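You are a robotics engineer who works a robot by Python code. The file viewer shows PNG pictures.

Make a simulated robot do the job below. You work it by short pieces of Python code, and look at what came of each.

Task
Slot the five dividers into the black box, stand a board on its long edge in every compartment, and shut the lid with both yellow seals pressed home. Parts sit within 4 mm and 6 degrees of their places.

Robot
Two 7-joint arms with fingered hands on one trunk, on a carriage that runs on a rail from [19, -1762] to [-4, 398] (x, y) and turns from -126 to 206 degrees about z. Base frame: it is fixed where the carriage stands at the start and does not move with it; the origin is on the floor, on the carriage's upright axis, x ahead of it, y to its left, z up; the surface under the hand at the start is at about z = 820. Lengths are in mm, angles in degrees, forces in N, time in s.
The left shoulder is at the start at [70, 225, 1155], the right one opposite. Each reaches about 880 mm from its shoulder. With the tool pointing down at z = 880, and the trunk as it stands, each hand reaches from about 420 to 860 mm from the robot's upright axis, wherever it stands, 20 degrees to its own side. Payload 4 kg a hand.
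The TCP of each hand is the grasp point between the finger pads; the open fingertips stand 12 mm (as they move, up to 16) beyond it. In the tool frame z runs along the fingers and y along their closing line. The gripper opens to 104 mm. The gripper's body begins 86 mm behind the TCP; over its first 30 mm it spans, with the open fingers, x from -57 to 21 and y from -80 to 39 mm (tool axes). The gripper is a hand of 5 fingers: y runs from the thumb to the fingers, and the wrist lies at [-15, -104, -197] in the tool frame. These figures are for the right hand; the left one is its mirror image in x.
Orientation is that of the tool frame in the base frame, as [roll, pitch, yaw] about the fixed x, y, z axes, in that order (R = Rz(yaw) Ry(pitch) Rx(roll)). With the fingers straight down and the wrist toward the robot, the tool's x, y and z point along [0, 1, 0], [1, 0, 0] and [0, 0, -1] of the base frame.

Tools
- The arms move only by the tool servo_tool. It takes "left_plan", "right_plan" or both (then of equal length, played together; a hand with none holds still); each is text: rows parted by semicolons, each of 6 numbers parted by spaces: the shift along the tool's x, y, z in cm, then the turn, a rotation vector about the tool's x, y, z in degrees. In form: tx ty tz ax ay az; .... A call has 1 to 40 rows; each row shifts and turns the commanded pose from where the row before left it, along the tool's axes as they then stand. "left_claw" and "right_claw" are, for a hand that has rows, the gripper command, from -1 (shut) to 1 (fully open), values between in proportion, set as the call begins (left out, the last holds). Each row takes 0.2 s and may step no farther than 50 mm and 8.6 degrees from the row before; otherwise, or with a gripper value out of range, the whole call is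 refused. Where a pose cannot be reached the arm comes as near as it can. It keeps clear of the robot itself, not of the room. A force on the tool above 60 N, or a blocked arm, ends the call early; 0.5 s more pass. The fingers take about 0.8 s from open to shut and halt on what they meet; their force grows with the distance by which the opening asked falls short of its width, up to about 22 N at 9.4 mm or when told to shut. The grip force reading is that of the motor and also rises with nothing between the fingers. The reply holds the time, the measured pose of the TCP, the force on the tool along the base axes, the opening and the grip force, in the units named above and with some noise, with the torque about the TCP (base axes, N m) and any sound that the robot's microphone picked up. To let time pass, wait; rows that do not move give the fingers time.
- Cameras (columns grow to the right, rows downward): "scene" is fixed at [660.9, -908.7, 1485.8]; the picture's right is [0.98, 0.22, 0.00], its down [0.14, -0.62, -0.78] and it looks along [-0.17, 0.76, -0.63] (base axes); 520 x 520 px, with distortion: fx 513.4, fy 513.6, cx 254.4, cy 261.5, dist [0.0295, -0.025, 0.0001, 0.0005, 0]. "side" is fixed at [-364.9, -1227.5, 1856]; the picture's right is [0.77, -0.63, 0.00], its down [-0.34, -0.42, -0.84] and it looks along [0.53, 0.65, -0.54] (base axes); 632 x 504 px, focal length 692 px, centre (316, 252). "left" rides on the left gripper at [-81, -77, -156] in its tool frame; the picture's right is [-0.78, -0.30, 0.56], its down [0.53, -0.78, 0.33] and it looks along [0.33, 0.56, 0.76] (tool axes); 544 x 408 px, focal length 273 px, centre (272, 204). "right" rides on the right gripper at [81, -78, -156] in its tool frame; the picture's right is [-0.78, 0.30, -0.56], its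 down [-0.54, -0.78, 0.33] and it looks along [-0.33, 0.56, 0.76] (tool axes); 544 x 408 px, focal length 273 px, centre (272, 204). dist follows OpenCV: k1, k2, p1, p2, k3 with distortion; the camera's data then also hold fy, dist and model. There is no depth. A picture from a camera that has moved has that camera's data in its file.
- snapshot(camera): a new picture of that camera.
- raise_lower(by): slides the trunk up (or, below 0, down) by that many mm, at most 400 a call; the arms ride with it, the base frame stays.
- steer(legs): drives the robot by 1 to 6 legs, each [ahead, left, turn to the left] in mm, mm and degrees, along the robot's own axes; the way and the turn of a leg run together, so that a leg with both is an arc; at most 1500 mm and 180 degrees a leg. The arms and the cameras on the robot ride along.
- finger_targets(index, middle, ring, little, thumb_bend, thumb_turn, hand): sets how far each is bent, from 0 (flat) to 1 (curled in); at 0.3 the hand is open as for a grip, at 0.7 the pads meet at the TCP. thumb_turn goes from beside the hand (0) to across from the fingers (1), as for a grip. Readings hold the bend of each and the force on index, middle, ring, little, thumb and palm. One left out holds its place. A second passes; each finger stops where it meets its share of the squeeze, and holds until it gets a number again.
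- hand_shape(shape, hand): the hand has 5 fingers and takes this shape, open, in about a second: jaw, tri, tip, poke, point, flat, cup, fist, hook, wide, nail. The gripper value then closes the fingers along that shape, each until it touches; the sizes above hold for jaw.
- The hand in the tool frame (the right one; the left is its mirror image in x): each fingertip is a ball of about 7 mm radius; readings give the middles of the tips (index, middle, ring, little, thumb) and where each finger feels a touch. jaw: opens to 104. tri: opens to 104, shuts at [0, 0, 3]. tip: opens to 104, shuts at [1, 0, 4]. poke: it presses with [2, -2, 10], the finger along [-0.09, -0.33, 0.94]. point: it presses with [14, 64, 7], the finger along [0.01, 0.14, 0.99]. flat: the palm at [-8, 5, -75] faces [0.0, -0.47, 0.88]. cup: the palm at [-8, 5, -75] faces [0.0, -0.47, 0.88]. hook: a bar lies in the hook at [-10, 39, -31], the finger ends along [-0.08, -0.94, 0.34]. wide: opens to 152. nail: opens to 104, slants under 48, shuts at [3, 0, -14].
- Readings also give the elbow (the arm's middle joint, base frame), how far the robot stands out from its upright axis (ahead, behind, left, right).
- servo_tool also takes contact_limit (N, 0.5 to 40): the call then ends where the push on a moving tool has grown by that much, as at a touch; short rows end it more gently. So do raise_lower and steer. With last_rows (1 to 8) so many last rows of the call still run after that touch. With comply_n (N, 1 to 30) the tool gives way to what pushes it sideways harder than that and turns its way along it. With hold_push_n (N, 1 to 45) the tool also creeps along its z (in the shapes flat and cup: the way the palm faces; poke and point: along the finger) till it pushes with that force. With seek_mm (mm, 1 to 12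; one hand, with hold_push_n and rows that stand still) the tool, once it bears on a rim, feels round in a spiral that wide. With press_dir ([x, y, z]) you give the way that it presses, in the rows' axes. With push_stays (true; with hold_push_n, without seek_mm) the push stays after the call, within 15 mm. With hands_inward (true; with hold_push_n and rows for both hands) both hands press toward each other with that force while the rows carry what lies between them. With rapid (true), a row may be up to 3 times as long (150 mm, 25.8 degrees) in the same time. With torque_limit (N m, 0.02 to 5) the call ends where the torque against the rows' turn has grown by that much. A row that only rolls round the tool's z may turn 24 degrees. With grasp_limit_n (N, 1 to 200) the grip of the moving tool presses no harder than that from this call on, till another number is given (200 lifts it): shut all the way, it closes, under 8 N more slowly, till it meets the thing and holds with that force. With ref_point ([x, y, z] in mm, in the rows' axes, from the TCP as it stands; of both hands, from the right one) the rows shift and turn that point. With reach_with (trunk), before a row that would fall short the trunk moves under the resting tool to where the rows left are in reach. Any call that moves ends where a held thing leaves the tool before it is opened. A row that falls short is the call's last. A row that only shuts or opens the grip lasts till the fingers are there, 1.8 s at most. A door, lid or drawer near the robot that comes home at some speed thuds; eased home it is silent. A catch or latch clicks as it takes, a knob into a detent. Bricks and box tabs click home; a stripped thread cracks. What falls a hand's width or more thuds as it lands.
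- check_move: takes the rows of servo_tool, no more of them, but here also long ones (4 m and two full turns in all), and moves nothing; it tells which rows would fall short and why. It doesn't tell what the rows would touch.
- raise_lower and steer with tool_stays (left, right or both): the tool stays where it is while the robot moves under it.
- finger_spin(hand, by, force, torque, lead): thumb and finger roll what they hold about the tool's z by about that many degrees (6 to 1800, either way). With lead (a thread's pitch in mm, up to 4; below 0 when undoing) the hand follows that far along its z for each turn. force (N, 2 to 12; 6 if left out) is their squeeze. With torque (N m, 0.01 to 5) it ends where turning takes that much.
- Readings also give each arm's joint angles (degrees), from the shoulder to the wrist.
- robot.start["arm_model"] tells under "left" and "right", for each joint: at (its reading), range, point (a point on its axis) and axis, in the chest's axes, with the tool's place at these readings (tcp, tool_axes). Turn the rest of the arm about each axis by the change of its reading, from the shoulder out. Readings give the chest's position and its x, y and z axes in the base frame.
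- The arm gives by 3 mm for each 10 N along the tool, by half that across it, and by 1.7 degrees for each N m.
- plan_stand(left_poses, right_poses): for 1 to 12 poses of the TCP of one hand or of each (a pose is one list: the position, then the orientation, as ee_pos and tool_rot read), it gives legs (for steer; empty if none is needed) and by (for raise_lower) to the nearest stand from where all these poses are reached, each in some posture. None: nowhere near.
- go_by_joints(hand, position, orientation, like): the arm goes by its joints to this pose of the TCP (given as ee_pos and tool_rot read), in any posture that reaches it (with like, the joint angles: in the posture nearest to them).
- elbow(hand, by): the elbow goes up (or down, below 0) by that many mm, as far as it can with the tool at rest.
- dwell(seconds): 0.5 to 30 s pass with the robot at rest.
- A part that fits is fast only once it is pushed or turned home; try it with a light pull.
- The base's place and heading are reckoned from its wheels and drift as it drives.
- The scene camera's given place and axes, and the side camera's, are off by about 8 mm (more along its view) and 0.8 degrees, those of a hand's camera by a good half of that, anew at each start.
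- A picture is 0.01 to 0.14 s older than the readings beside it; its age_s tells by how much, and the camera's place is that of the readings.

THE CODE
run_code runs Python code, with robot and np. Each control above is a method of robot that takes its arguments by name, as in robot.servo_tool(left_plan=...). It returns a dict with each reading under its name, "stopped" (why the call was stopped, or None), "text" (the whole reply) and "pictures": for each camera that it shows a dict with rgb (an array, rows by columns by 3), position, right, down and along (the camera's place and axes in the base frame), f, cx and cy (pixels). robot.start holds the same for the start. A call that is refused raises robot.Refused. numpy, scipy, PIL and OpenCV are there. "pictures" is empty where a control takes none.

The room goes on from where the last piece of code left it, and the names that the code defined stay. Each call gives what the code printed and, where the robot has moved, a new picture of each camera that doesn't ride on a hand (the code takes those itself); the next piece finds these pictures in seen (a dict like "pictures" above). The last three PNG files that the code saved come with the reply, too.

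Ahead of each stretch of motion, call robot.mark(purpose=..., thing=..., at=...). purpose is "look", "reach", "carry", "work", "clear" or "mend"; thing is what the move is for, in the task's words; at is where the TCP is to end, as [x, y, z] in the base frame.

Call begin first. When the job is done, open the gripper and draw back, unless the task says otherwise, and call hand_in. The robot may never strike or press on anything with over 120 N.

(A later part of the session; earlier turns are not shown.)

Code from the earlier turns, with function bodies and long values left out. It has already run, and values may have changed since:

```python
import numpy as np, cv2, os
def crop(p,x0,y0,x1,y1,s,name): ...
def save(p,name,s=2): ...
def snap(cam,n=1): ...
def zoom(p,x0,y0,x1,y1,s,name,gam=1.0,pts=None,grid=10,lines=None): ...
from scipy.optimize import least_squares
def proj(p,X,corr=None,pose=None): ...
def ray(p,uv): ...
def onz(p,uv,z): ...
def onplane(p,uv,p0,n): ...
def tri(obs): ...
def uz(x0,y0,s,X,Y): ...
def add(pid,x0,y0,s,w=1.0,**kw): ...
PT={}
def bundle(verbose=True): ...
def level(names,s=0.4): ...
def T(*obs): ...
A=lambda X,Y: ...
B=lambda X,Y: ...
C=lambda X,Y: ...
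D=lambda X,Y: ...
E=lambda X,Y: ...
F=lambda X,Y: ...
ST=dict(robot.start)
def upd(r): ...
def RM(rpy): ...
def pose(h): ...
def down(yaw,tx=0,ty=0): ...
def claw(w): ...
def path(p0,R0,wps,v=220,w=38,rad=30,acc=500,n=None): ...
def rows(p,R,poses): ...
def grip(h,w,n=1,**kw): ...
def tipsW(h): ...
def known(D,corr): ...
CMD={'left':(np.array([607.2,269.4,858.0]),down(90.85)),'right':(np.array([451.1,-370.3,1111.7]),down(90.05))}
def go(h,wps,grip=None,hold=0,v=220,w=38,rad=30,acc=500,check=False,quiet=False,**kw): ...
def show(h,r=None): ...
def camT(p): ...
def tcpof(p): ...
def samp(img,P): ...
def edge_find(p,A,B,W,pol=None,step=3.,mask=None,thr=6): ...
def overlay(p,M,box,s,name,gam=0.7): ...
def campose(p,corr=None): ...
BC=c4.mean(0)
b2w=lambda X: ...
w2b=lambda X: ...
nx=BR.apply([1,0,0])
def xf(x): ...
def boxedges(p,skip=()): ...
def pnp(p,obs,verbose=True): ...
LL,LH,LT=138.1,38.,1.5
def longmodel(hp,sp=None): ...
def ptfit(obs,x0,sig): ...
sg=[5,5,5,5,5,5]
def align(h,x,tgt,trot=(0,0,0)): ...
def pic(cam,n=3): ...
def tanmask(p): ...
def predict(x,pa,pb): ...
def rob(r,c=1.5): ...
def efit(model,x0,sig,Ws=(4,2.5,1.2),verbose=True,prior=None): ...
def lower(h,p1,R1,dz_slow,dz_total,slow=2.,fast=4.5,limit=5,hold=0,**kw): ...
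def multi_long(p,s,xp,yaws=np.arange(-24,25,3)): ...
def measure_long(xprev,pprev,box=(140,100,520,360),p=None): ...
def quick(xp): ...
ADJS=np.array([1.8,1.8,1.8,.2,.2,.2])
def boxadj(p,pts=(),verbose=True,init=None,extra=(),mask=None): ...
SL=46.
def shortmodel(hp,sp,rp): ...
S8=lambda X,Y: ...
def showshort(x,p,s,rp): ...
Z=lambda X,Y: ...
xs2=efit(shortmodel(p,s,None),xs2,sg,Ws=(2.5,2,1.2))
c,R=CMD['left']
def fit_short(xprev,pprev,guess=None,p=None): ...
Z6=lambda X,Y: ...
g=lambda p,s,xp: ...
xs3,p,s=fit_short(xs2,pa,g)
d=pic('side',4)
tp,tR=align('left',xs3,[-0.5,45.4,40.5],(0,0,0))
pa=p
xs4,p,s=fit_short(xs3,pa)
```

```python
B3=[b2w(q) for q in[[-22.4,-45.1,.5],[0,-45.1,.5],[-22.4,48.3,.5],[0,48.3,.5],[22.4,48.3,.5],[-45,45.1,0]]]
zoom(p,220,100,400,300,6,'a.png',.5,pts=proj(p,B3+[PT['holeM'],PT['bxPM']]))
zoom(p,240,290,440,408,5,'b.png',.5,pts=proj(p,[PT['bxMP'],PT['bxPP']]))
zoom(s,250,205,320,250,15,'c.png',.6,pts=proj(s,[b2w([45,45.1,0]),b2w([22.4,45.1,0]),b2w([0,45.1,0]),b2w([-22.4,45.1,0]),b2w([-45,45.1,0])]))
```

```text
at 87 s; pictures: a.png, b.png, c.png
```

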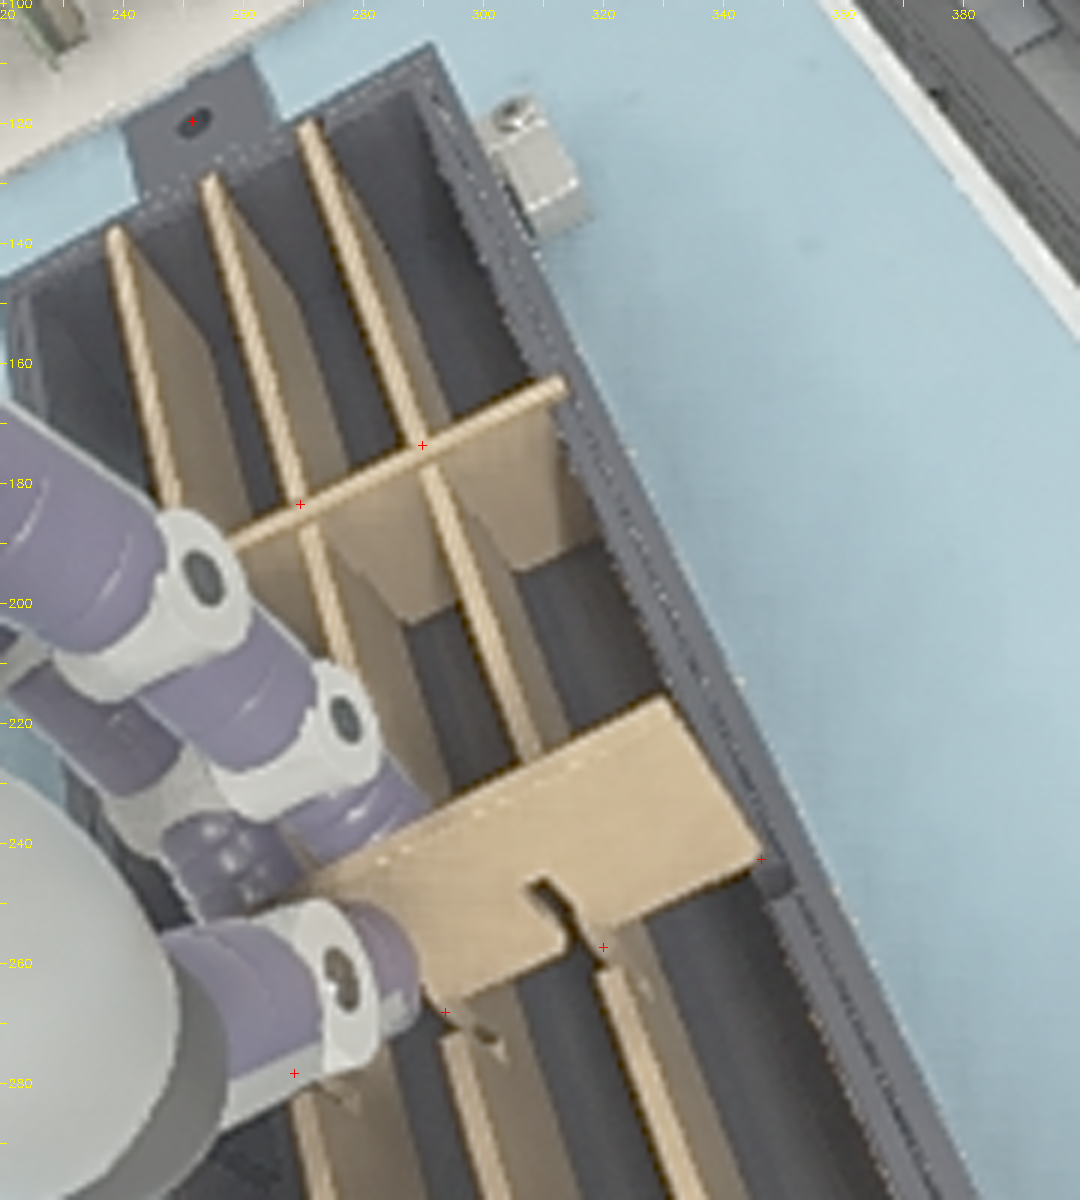

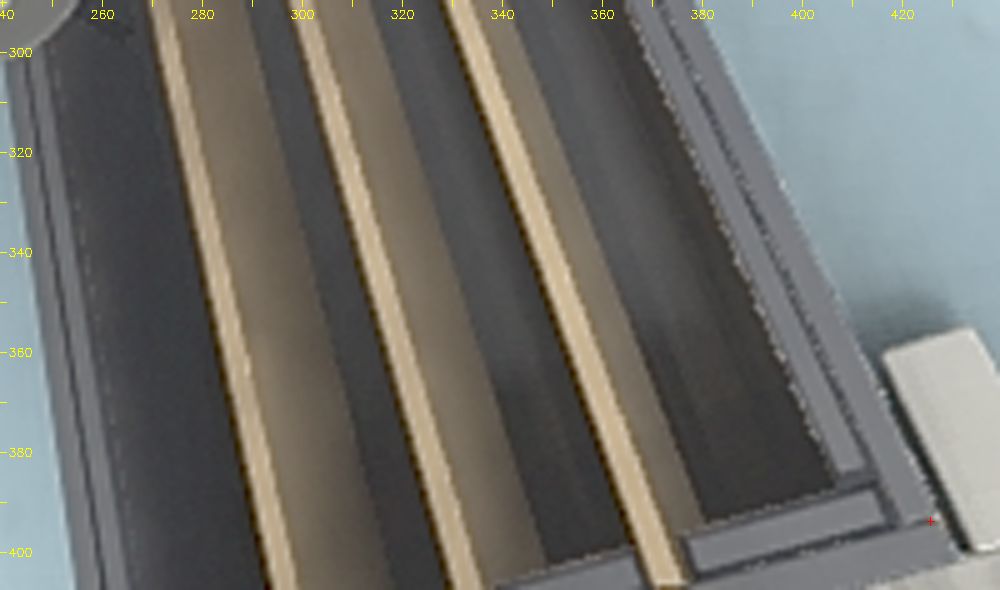

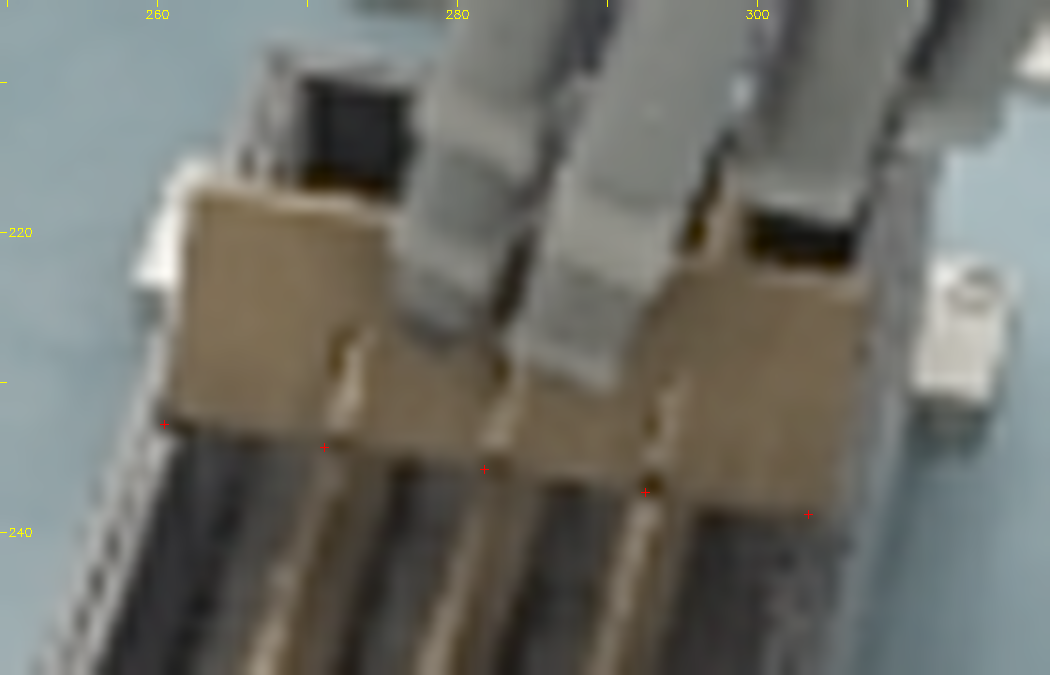

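```python
Z=lambda X,Y:uz(220,100,6,X,Y)
pts=[(PT['holeM'],Z(196,123)),(PT['bxMM'],Z(433,41)),(B3[0],Z(425,452)),(B3[1],Z(304,511)),(B3[2],Z(610,972)),(B3[3],Z(455,1040)),(b2w([-46.7,138.7,0]),uz(240,290,5,895,526))]
pnp(p,[(X,uv,.3) for X,uv in pts]); 
def res(d):
    p['adj']=d; return np.r_[np.concatenate([(proj(p,X)[0]-uv)/.3 for X,uv in pts]),d/ADJS/1.5]
p['adj']=least_squares(res,np.zeros(6)).x; print(p['adj'],np.round([proj(p,X)[0]-uv for X,uv in pts],1).tolist())
S15=lambda X,Y:uz(250,205,15,X,Y)
x0=ptfit([(p,[-SL,-LT,0],Z(666,695)),(p,[-SL,LT,-LH],Z(767,857)),(s,[-SL,0,0],S15(189,190)),(s,[SL,0,0],S15(870,284)),(s,[-SL,-LT,-LH],S15(168,425)),(p,[-22.5,LT,-19],Z(534,885)),(s,[22.5,-LT,-LH],S15(652,497))],xs4,np.array([5,5,5,5,5,5.]))
xs4=efit(shortmodel(p,s,None),x0,sg,Ws=(2,1.5,1.2)); print(np.round(x0,2).tolist(),np.round(xs4,2).tolist()); showshort(xs4,p,s,None)
```

```text
adj [0.71, -4.24, 1.62, 0.1, 0.08, -0.12] res [[-0.4, 0.2], [0.0, 0.4], [0.3, 0.3], [0.0, 0.4], [0.4, -0.7], [-0.5, -1.2], [0.0, 0.3]]
[ 0.8 -5.8  1.4 -0.2  0.   0. ] [[-0.5, -0.0], [-0.1, 0.0], [0.4, 0.4], [0.1, 0.5], [0.6, -0.4], [-0.3, -0.9], [-0.2, 0.4]]
edges [(11, -0.01, 0.05), (8, -0.03, 0.07), (5, 0.02, 0.04), (4, -0.06, 0.08), (3, -0.33, 0.55), (2, -0.06, 0.08), (1, -0.81, 0.81), (2, -0.22, 0.22), (2, -0.01, 0.13), (4, 0.67, 0.67)]
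sd [0.13, 0.29, 0.37, 0.25, 0.37, 0.44]
[2.39, 43.56, 40.04, 0.76, 2.06, 2.44] [2.19, 43.58, 40.65, 0.49, 2.24, 2.08]
[-45.2  42.2   4.5]
[46.6 45.5  0.9]
at 87 s; pictures: a.png
```

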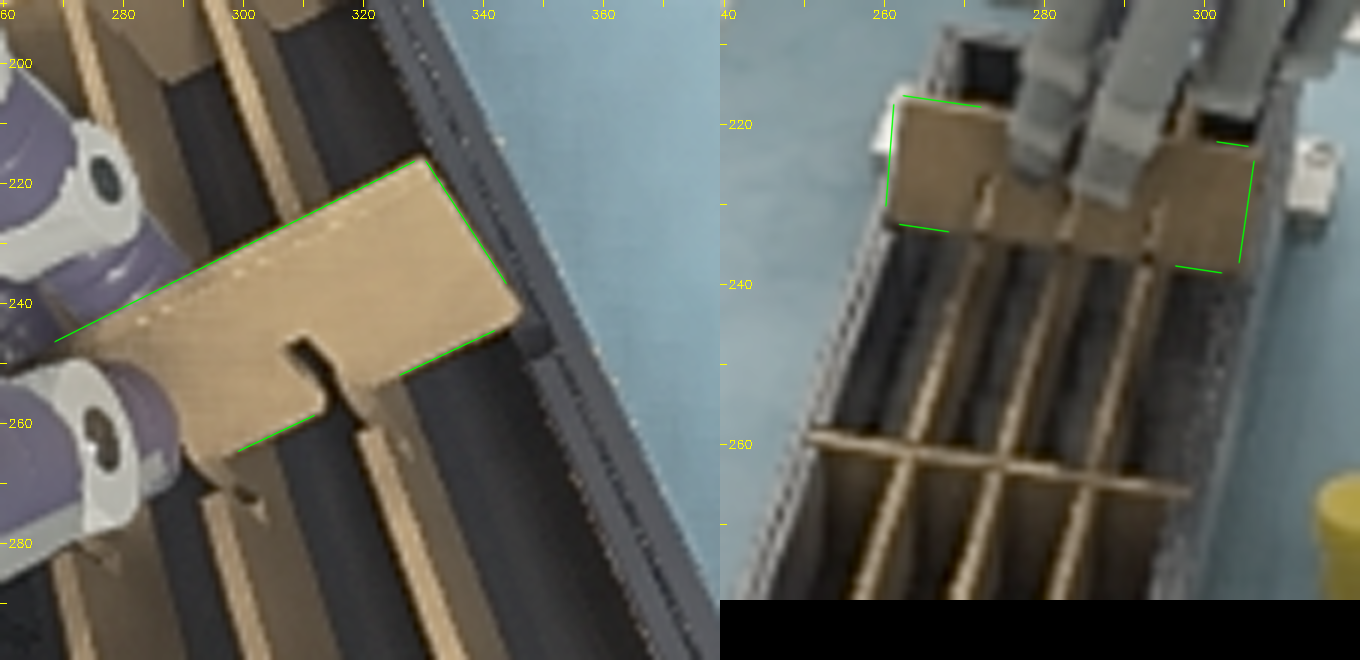

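```python
robot.mark(purpose='carry',thing='second short divider',at=[542,-51,875])
tp,tR=align('left',xs4,[-0.8,45.1,40.2],(0,0,0)); pa=p
go('left',[(tp,tR)],v=15,w=6,acc=100,quiet=True)
r=lower('left',tp+[0,0,-2],tR,8,21,fast=3.5,limit=4.5)
p=pic('left',2); s=pic('scene',3); zoom(p,240,140,400,320,6,'a.png',.55); zoom(s,225,195,325,310,8,'b.png',.6); print(ST['left_fingertips'])
```

```text
left t 90.0 pos [541.2, -50.0, 890.7] rot [173.7, 9.0, 0.5] F [-1.9, -0.3, 2.3] T [-0.01, -0.02, -0.02] w 0.0 ff [4.1, 4.8, 0.0, 0.0, 8.8, 0.0] stop stopped in row 6 (left hand): the force on the tool changed by as much as was asked; the commanded pose now lies on the row's line, as far along as the tool got
   > stopped in row 6 (left hand): the force on the tool changed by as much as was asked; the commanded pose now lies on the row's line, as far along as the tool got
[[-9.2, 6.0, 3.7], [9.3, 5.9, 3.4], [25.6, -3.6, -66.2], [37.4, -4.4, -71.5], [-0.6, -7.0, 3.0]]
at 90 s; pictures: scene, side, a.png, b.png
```

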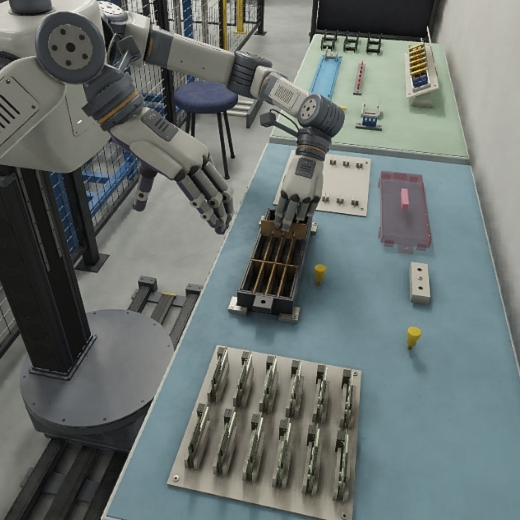

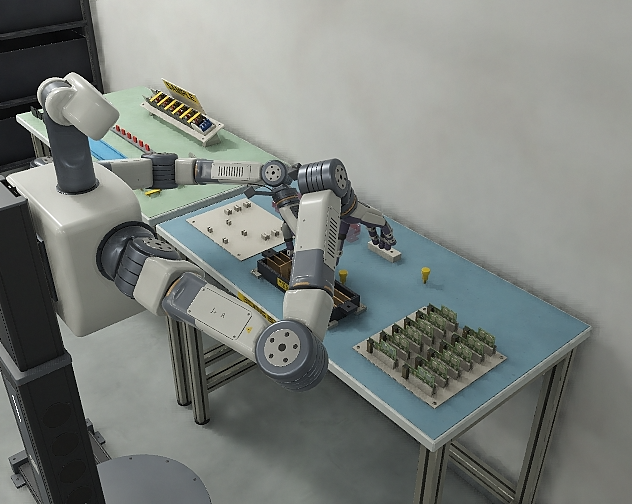

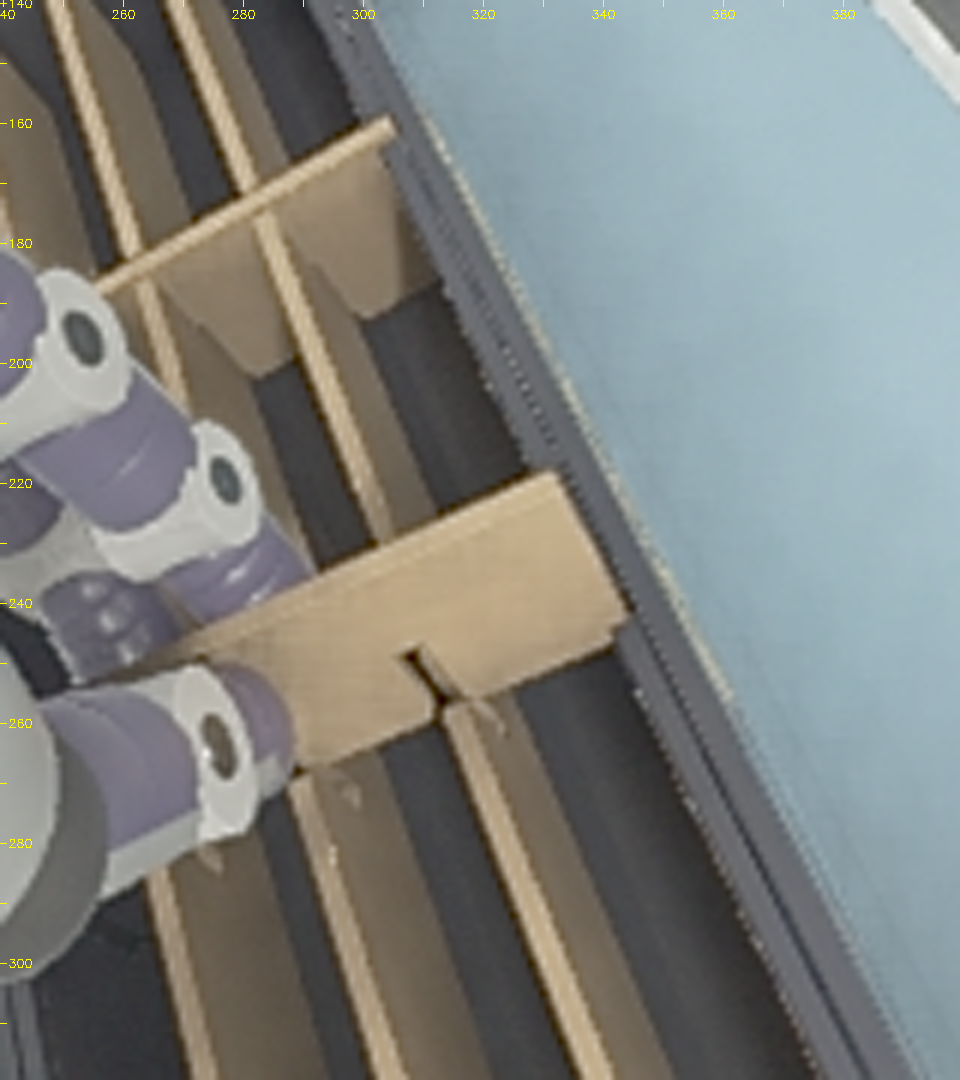

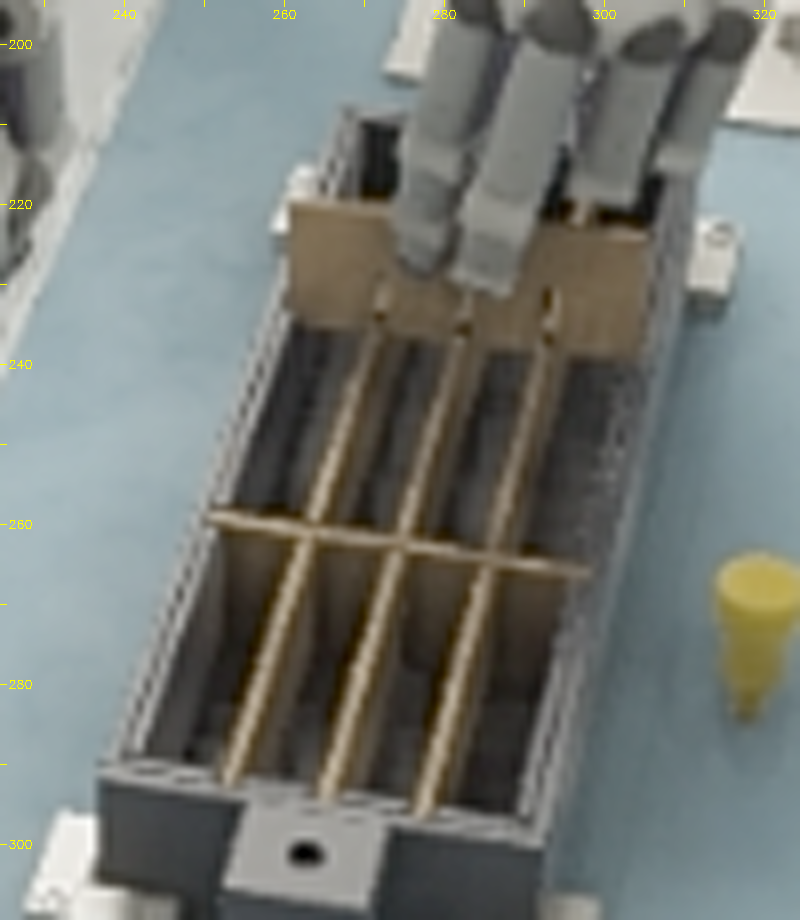

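```python
p=pic('left',6); s=pic('scene',10); p['adj']=pa['adj'].copy()
zoom(p,220,95,400,300,6,'a.png',.5,pts=proj(p,B3+[PT['holeM'],PT['bxPM']]))
zoom(p,230,280,440,408,5,'b.png',.4,pts=proj(p,[b2w([-46.7,138.7,0]),b2w([43,45.1,-10]),b2w([43,45.1,-30])]))
zoom(s,250,205,320,275,15,'c.png',.6,pts=proj(s,[b2w([x,y,0]) for x in(-46,-22.4,0,22.4,46) for y in(-45.1,45.1)]))
```

```text
at 90 s; pictures: a.png, b.png, c.png
```

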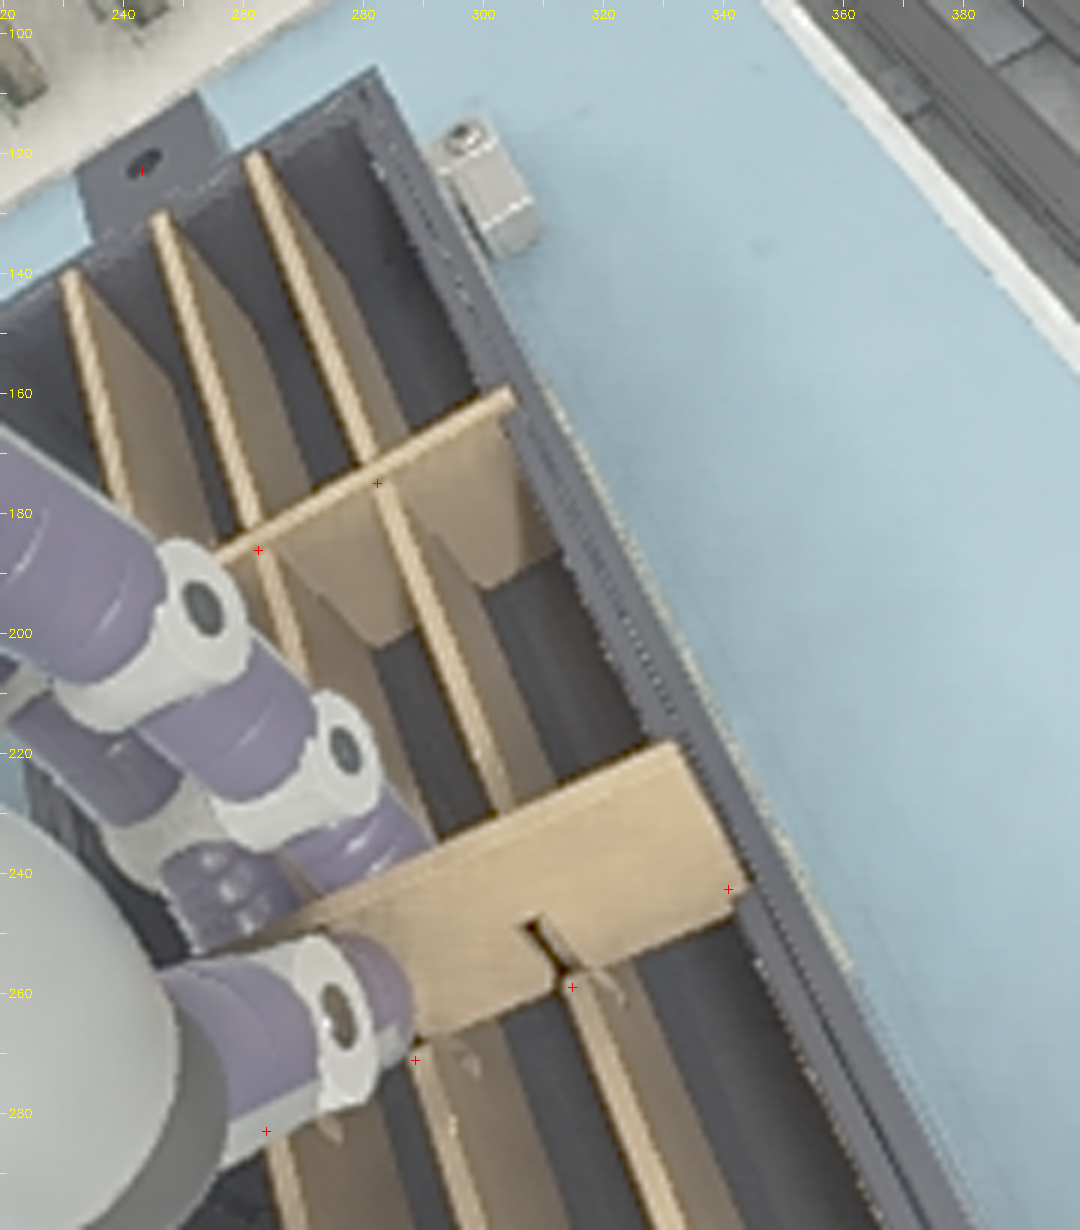

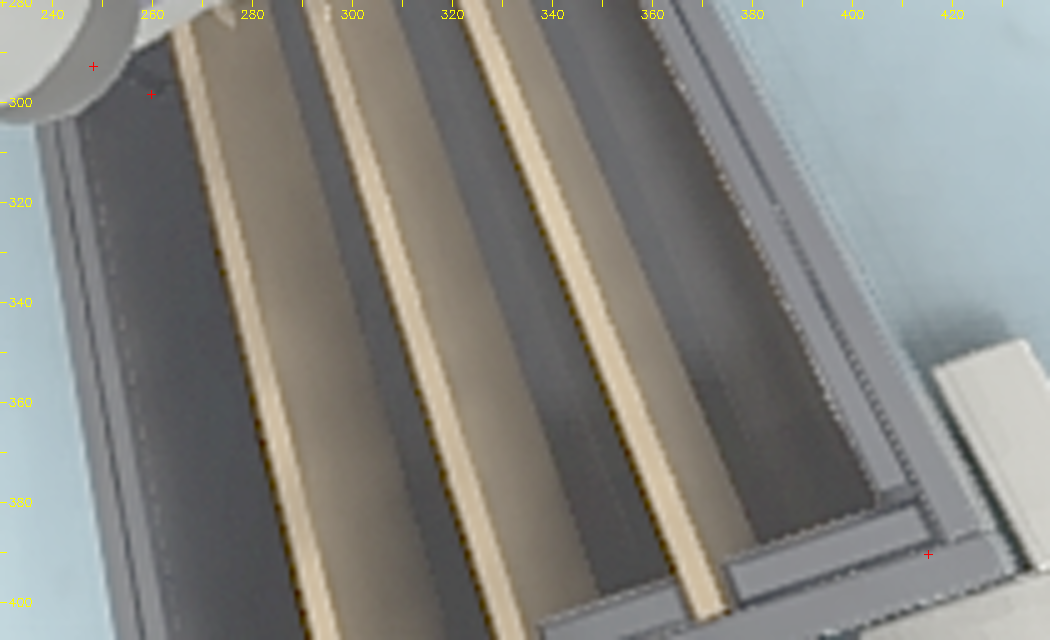

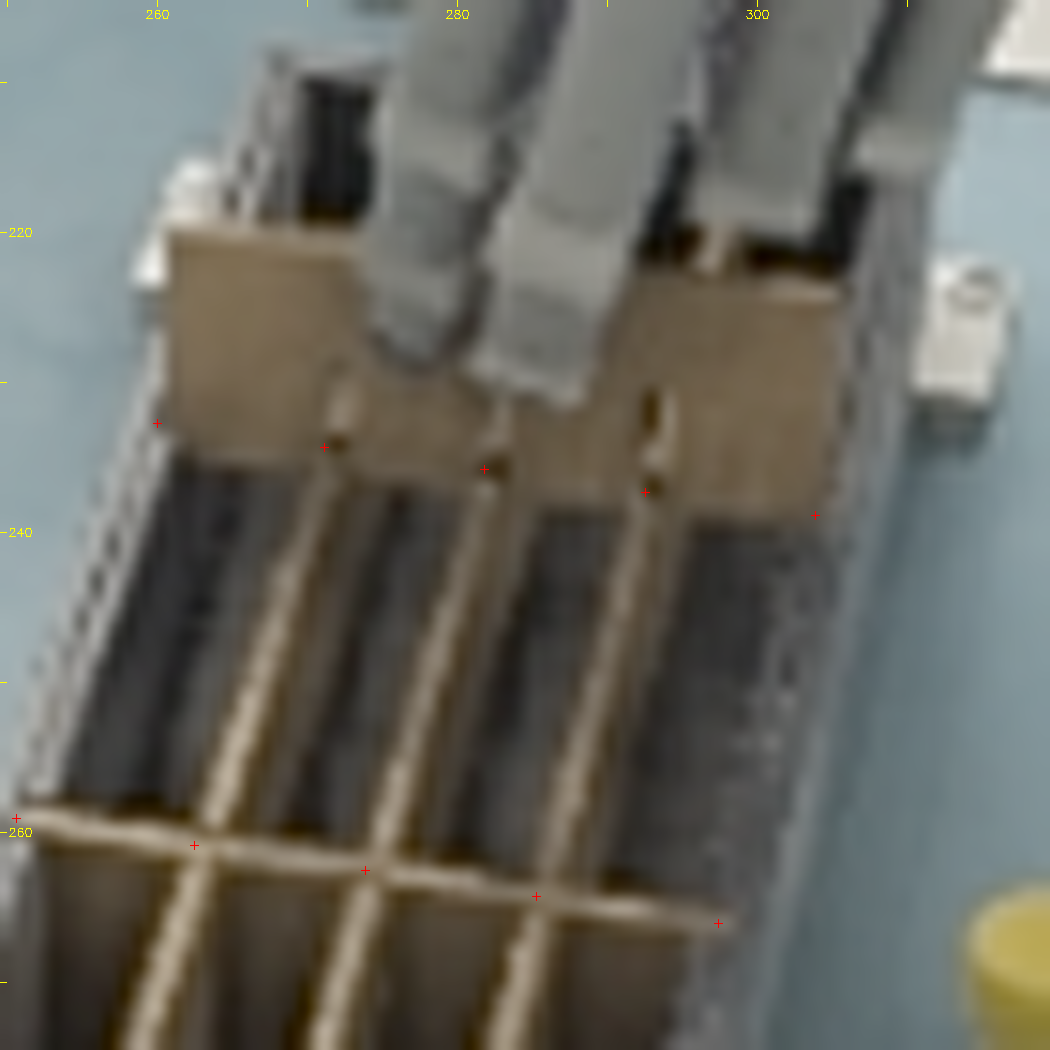

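```python
def pnp(p,pts,sig=ADJS*1.5,s=.3,verbose=True):
    def res(d):
        p['adj']=d; return np.r_[np.concatenate([(proj(p,X)[0]-uv)/s for X,uv in pts]),d/sig]
    p['adj']=least_squares(res,np.zeros(6)).x
    if verbose: print(np.round(p['adj'],2).tolist(),np.round([proj(p,X)[0]-uv for X,uv in pts],1).tolist())
Z=lambda X,Y:uz(220,95,6,X,Y); Zb=lambda X,Y:uz(230,280,5,X,Y)
pts=[(PT['holeM'],Z(145,163)),(PT['bxMM'],Z(376,65)),(B3[0],Z(377,471)),(B3[1],Z(259,537)),(b2w([-22.4,-138.1,.5]),Z(255,150)),(b2w([0,-138.1,.5]),Z(158,211)),(b2w([22.4,-138.1,.5]),Z(68,271)),(b2w([-46.7,138.7,0]),Zb(948,543)),(b2w([-22.4,138.1,.5]),Zb(711,618))]
pnp(p,pts); boxadj(p,pts,init=p['adj'])
print('notch near edges',[w2b(onz(p,Z(*q),BC[2]+.5)) for q in[(572,977),(418,1050)]],'short end',w2b(onz(p,Z(512,394),BC[2]+.5)))
print('side groove',[w2b(onplane(p,Zb(*q),b2w([43,0,0]),nx)) for q in[(135,70),(165,82)]])
pnp(s,[(b2w([-22.4,-45.1,.5]),S15(206,846)),(b2w([0,-45.1,.5]),S15(378,871)),(b2w([22.4,-45.1,.5]),S15(547,895)),(PT['bxMP'],S15(270,45))],sig=np.array([2,2,.1,.01,.01,.01]))
SADJ=s['adj'].copy()
x0=ptfit([(p,[-SL,-LT,0],Z(673,739)),(s,[-SL,0,0],S15(167,232)),(s,[SL,0,0],S15(848,291)),(p,[-22.5,LT,-19],Z(527,922)),(s,[22.5,-LT,-LH],S15(652,512))],xs4,np.array([5,5,8,5,5,5.]))
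xs5=efit(shortmodel(p,s,None),x0,sg,Ws=(2,1.5,1.2)); print(np.round(x0,2).tolist(),np.round(xs5,2).tolist()); showshort(xs5,p,s,None)
```

```text
[1.43, -0.86, 4.17, 0.37, -0.12, -0.08] [[-0.3, -0.4], [-0.1, -0.2], [0.2, -0.6], [-0.1, -0.3], [0.1, 0.6], [0.3, 0.5], [-0.3, 0.2], [-0.7, 0.9], [0.8, -0.8]]
adj [1.32, -3.29, 3.7, -0.09, -0.2, 0.17] [(28, 0.25), (2, 0.11), (6, -0.03), (6, -0.1), (8, -0.3), 0, (3, 0.12), (2, 0.32), 0, 0] [[-0.2, -0.5], [-0.0, -0.4], [0.5, -0.3], [0.3, 0.1], [0.2, 0.5], [0.4, 0.4], [-0.1, 0.2], [-0.5, 1.4], [1.4, -0.5]]
notch near edges [array([-21.5,  48.3,   0.5]), array([ 0.3, 48.3,  0.5])] short end [-46.2 -45.2   0.5]
side groove [array([ 43. ,  43.4, -23.9]), array([ 43. ,  42.8, -34.9])]
[-1.5, -0.34, 0.0, -0.0, -0.0, -0.0] [[0.0, -0.1], [-0.1, -0.1], [0.1, 0.0], [-0.1, 0.2]]
edges [(11, 0.0, 0.04), (7, -0.0, 0.09), (5, -0.04, 0.06), (4, 0.03, 0.06), (3, -0.18, 0.26), (2, 0.1, 0.1), (3, -0.52, 0.52), (2, 0.03, 0.1), (2, 0.08, 0.1), (4, -0.4, 0.4)]
sd [0.14, 0.29, 0.35, 0.25, 0.38, 0.43]
[-1.16, 44.77, 35.38, 0.05, -3.87, -1.21] [-1.53, 45.65, 35.63, -0.88, -3.16, -0.69]
[-45.4  45.6  -4.8]
[46.5 44.5  0.2]
at 90 s; pictures: a.png
```

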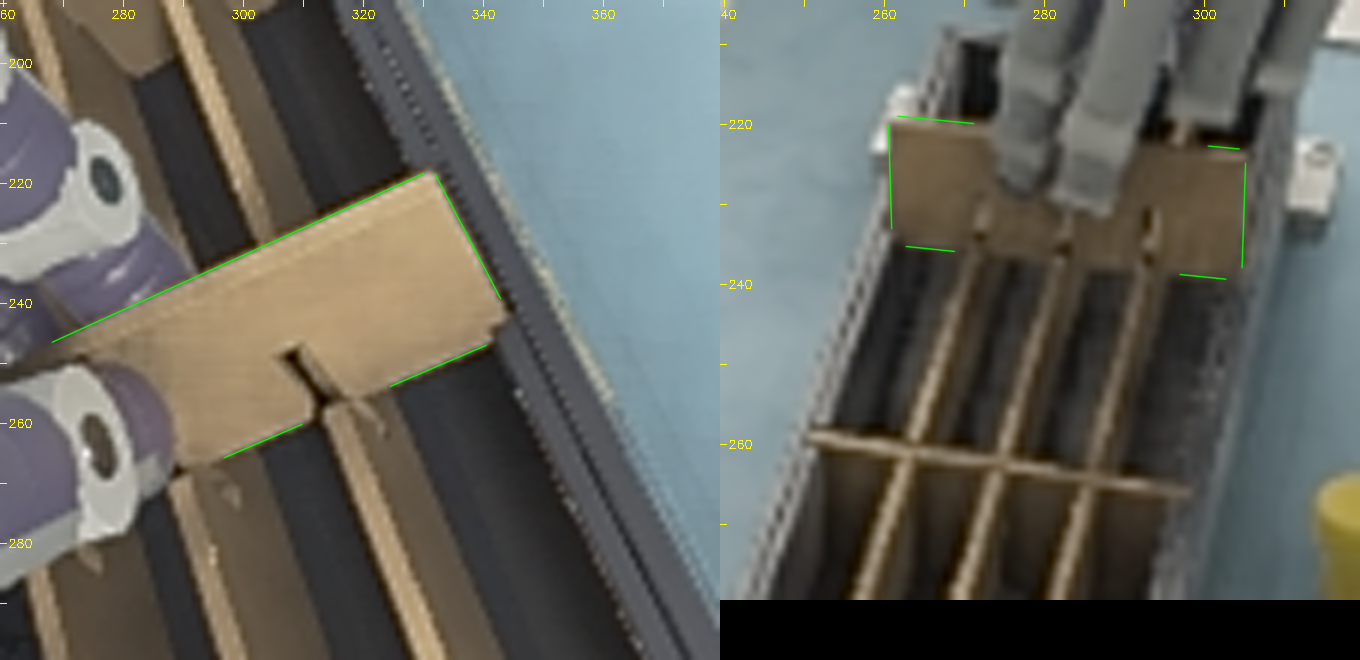

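```python
robot.mark(purpose='mend',thing='second short divider',at=[539,-50,894])
c,R=CMD['left']; pa=p
go('left',[(c+[-0.8,0,3.2],None),(c+[-2.3,0.3,3.4],None)],v=10,acc=100,rad=1,hold=2); print(ST.get('left_mean force'))
p=pic('left',4); s=pic('scene',6); s['adj']=SADJ
def track(pa,p,pts,half=7):
    out=[]; A=cv2.cvtColor(pa['rgb'],cv2.COLOR_RGB2GRAY); B=cv2.cvtColor(p['rgb'],cv2.COLOR_RGB2GRAY); p['adj']=pa['adj'].copy()
    u0=np.array([uv for X,uv in pts],np.float32); g=(u0+proj(p,[X for X,_ in pts])-proj(pa,[X for X,_ in pts])).astype(np.float32)
    u1,st,er=cv2.calcOpticalFlowPyrLK(A,B,u0.reshape(-1,1,2),g.reshape(-1,1,2).copy(),winSize=(2*half+1,2*half+1),maxLevel=1,flags=cv2.OPTFLOW_USE_INITIAL_FLOW)
    return [(X,u.ravel().astype(float)) for (X,_),u,ok,gg in zip(pts,u1,st,g) if ok and np.linalg.norm(u.ravel()-gg)<6]
pts2=track(pa,p,pts); boxadj(p,pts2,init=pa['adj'])
xs6=efit(shortmodel(p,s,None),predict(xs5,pa,p),sg,Ws=(3.5,2,1.2)); print(np.round(xs6,2).tolist()); showshort(xs6,p,s,None)
```

```text
left t 91.1 pos [541.0, -50.8, 890.9] rot [173.7, 9.1, 0.5] F [-1.2, 0.2, 0.4] T [0.02, -0.01, 0.02] w 0.0 ff [4.4, 4.1, 0.0, 0.1, 8.6, 0.1] stop None
[0.02, 0.67, 0.52]
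adj [1.34, -3.22, 3.6, -0.08, -0.2, 0.15] [(29, 0.24), (2, 0.09), (5, -0.05), (6, -0.11), (7, -0.18), 0, (3, 0.04), (5, 0.27), 0, 0] [[-0.6, -0.0], [-0.0, -0.4], [0.6, -0.2], [0.3, 0.0], [0.2, 0.5], [0.4, 0.2], [-0.0, 0.1], [-0.5, 1.2], [1.3, -0.7]]
edges [(11, -0.01, 0.05), (8, 0.04, 0.07), (5, -0.02, 0.05), (4, -0.02, 0.04), (2, -0.08, 0.09), (2, 0.01, 0.04), (3, -0.51, 0.51), (2, -0.18, 0.18), (2, 0.14, 0.14), (4, -0.53, 0.53)]
sd [0.13, 0.29, 0.35, 0.25, 0.37, 0.43]
[-1.29, 45.36, 35.95, -0.16, -1.34, -0.44]
[-46.4  45.6  -3.1]
[45.6 44.9 -1. ]
at 91 s; pictures: scene, side, a.png
```

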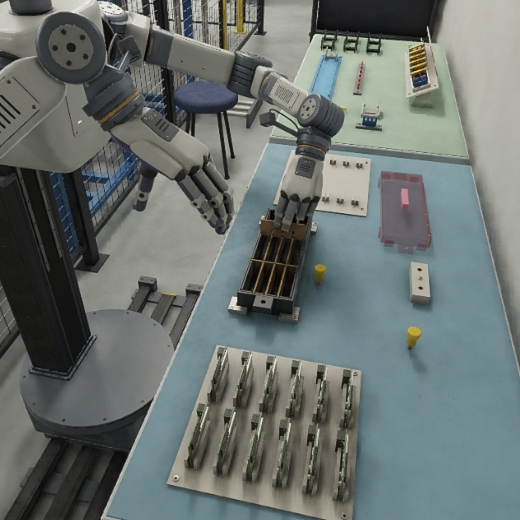

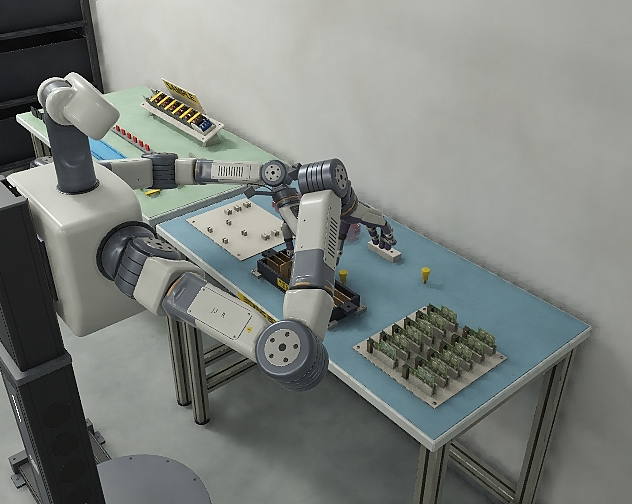

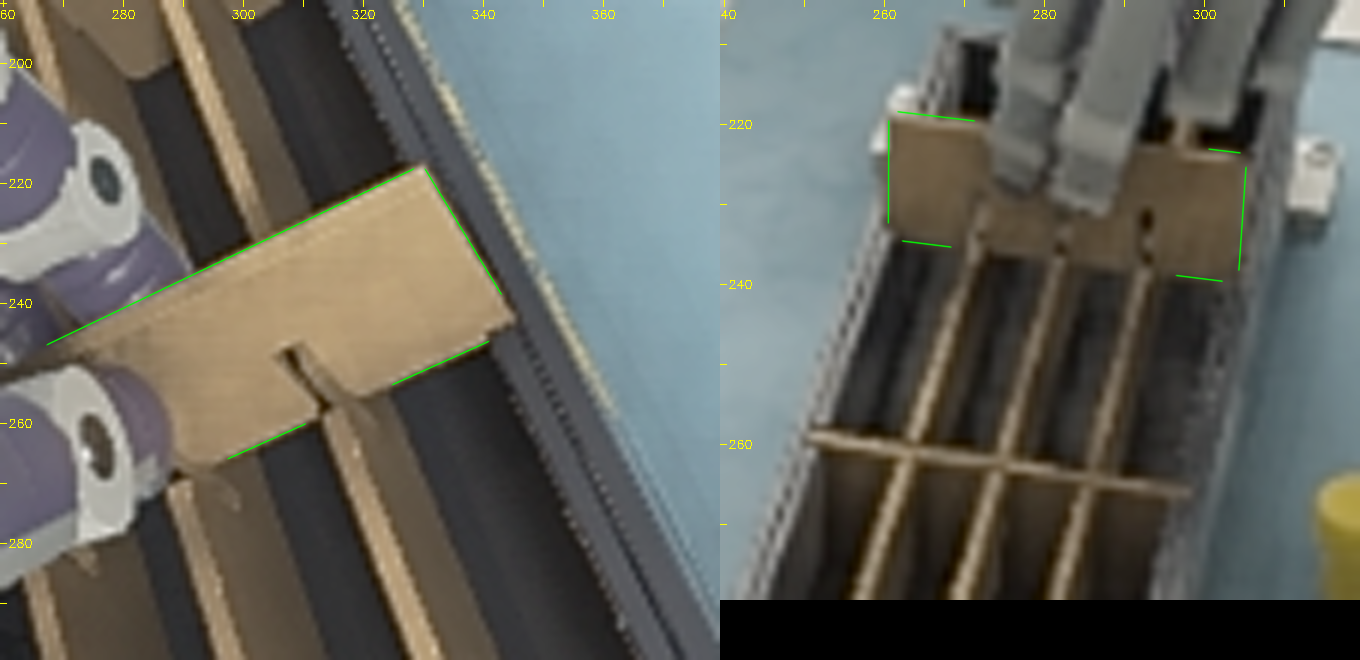

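```python
robot.mark(purpose='carry',thing='second short divider',at=[541,-51,873])
c,R=CMD['left']
r=lower('left',c+[0.2,0,-2],R,6,18.5,slow=2.,fast=3.3,limit=5)
p=pic('left',2); s=pic('scene',3); zoom(p,240,140,400,320,6,'a.png',.55); zoom(s,225,195,325,310,8,'b.png',.6); print(ST['left_fingertips'])
```

```text
left t 93.0 pos [541.0, -49.1, 873.9] rot [173.7, 9.0, 0.5] F [0.4, 1.1, 4.2] T [0.06, 0.0, 0.02] w 0.0 ff [4.9, 4.2, 0.0, 0.0, 13.9, 0.0] stop None
[[-9.2, 6.0, 3.7], [9.3, 5.9, 3.4], [25.6, -3.6, -66.2], [37.4, -4.4, -71.5], [-0.6, -7.0, 3.0]]
at 93 s; pictures: scene, side, a.png, b.png
```

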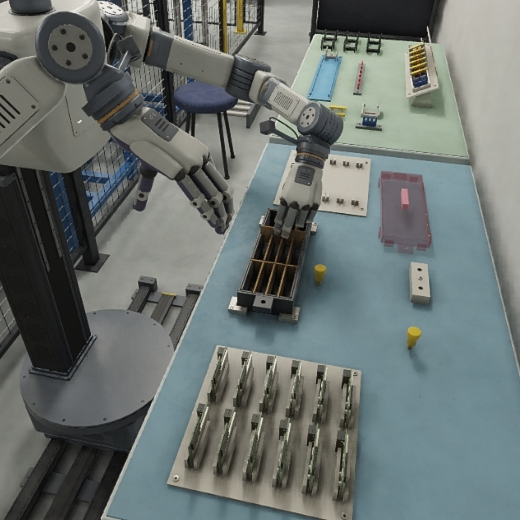

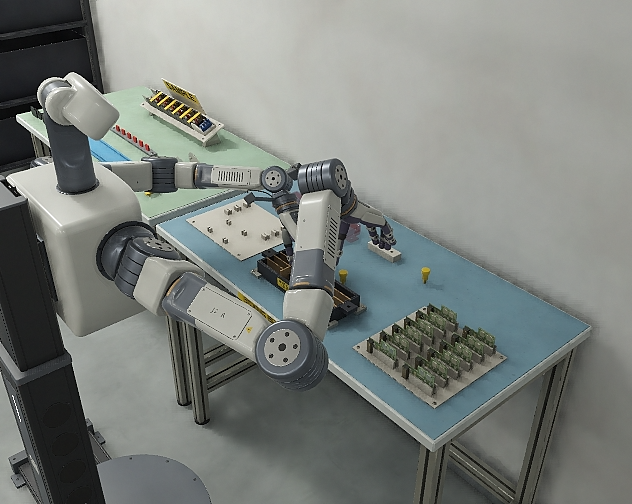

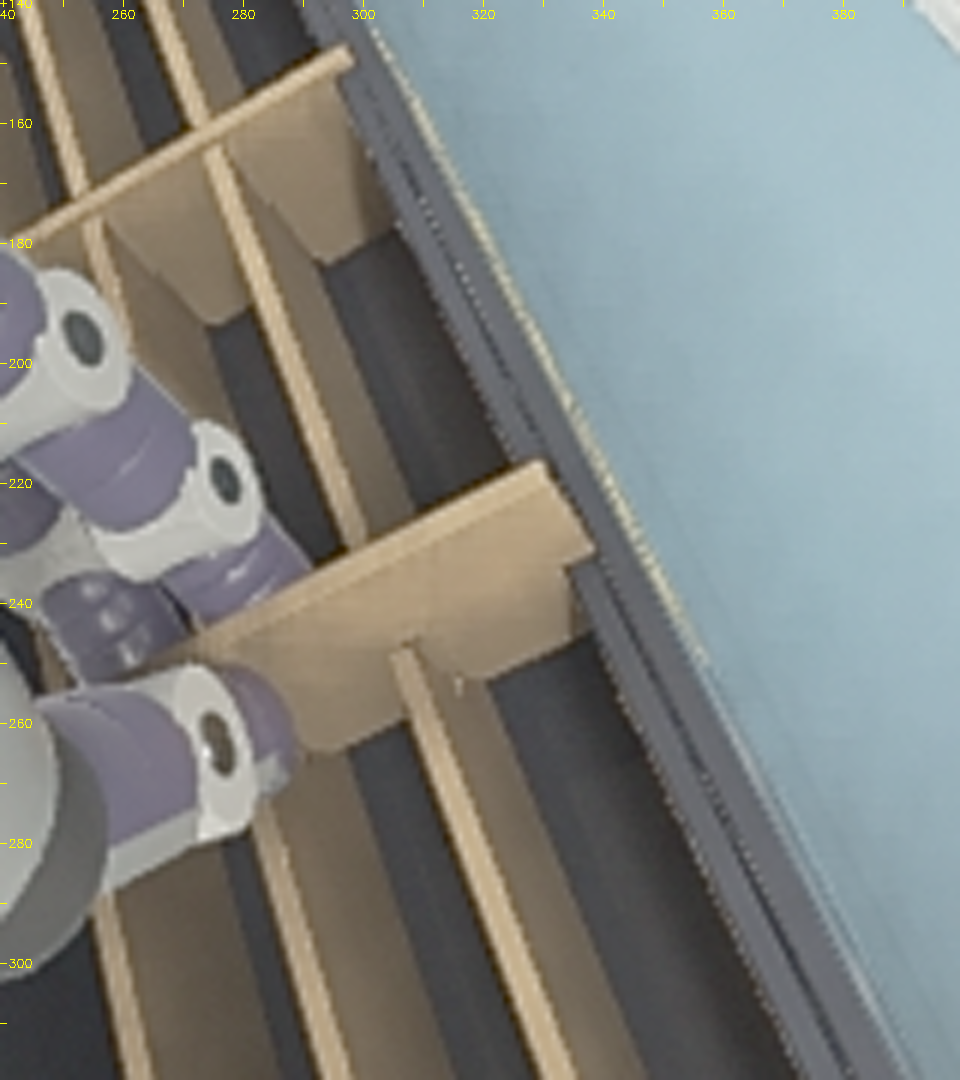

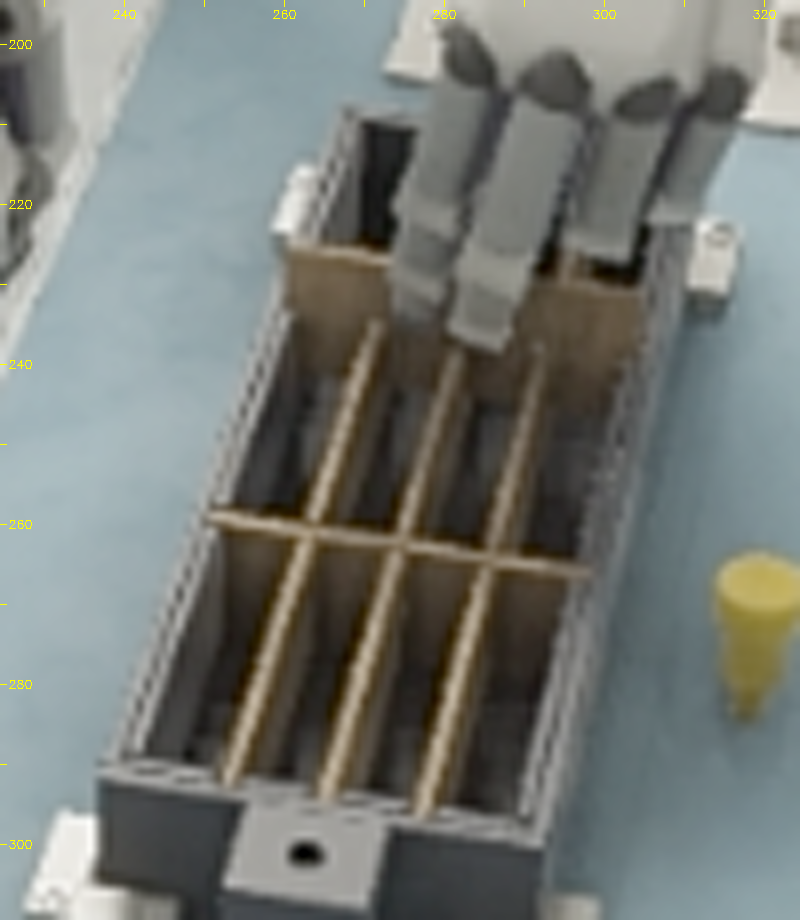

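```python
robot.mark(purpose='clear',thing='second short divider',at=[541,-50,877])
c,R=CMD['left']
go('left',[(c+[0,0,3.5],None)],grip=9,hold=2,v=20)
p=pic('left',2); s=pic('scene',3); zoom(p,240,140,400,320,6,'a.png',.55); zoom(s,225,195,325,310,8,'b.png',.6); print(ST['left_fingertips'])
```

```text
left t 94.3 pos [539.8, -49.2, 875.3] rot [173.8, 9.2, 0.5] F [0.2, -0.5, 1.1] T [-0.01, 0.03, -0.01] w 7.9 ff [0.0, 0.1, 0.1, 0.0, 0.0, 0.0] stop None
[[-8.7, 11.1, 3.6], [7.6, 10.7, 3.5], [24.8, -5.3, -59.3], [38.2, -8.1, -65.5], [0.4, -12.1, 3.3]]
at 94 s; pictures: scene, side, a.png, b.png
```

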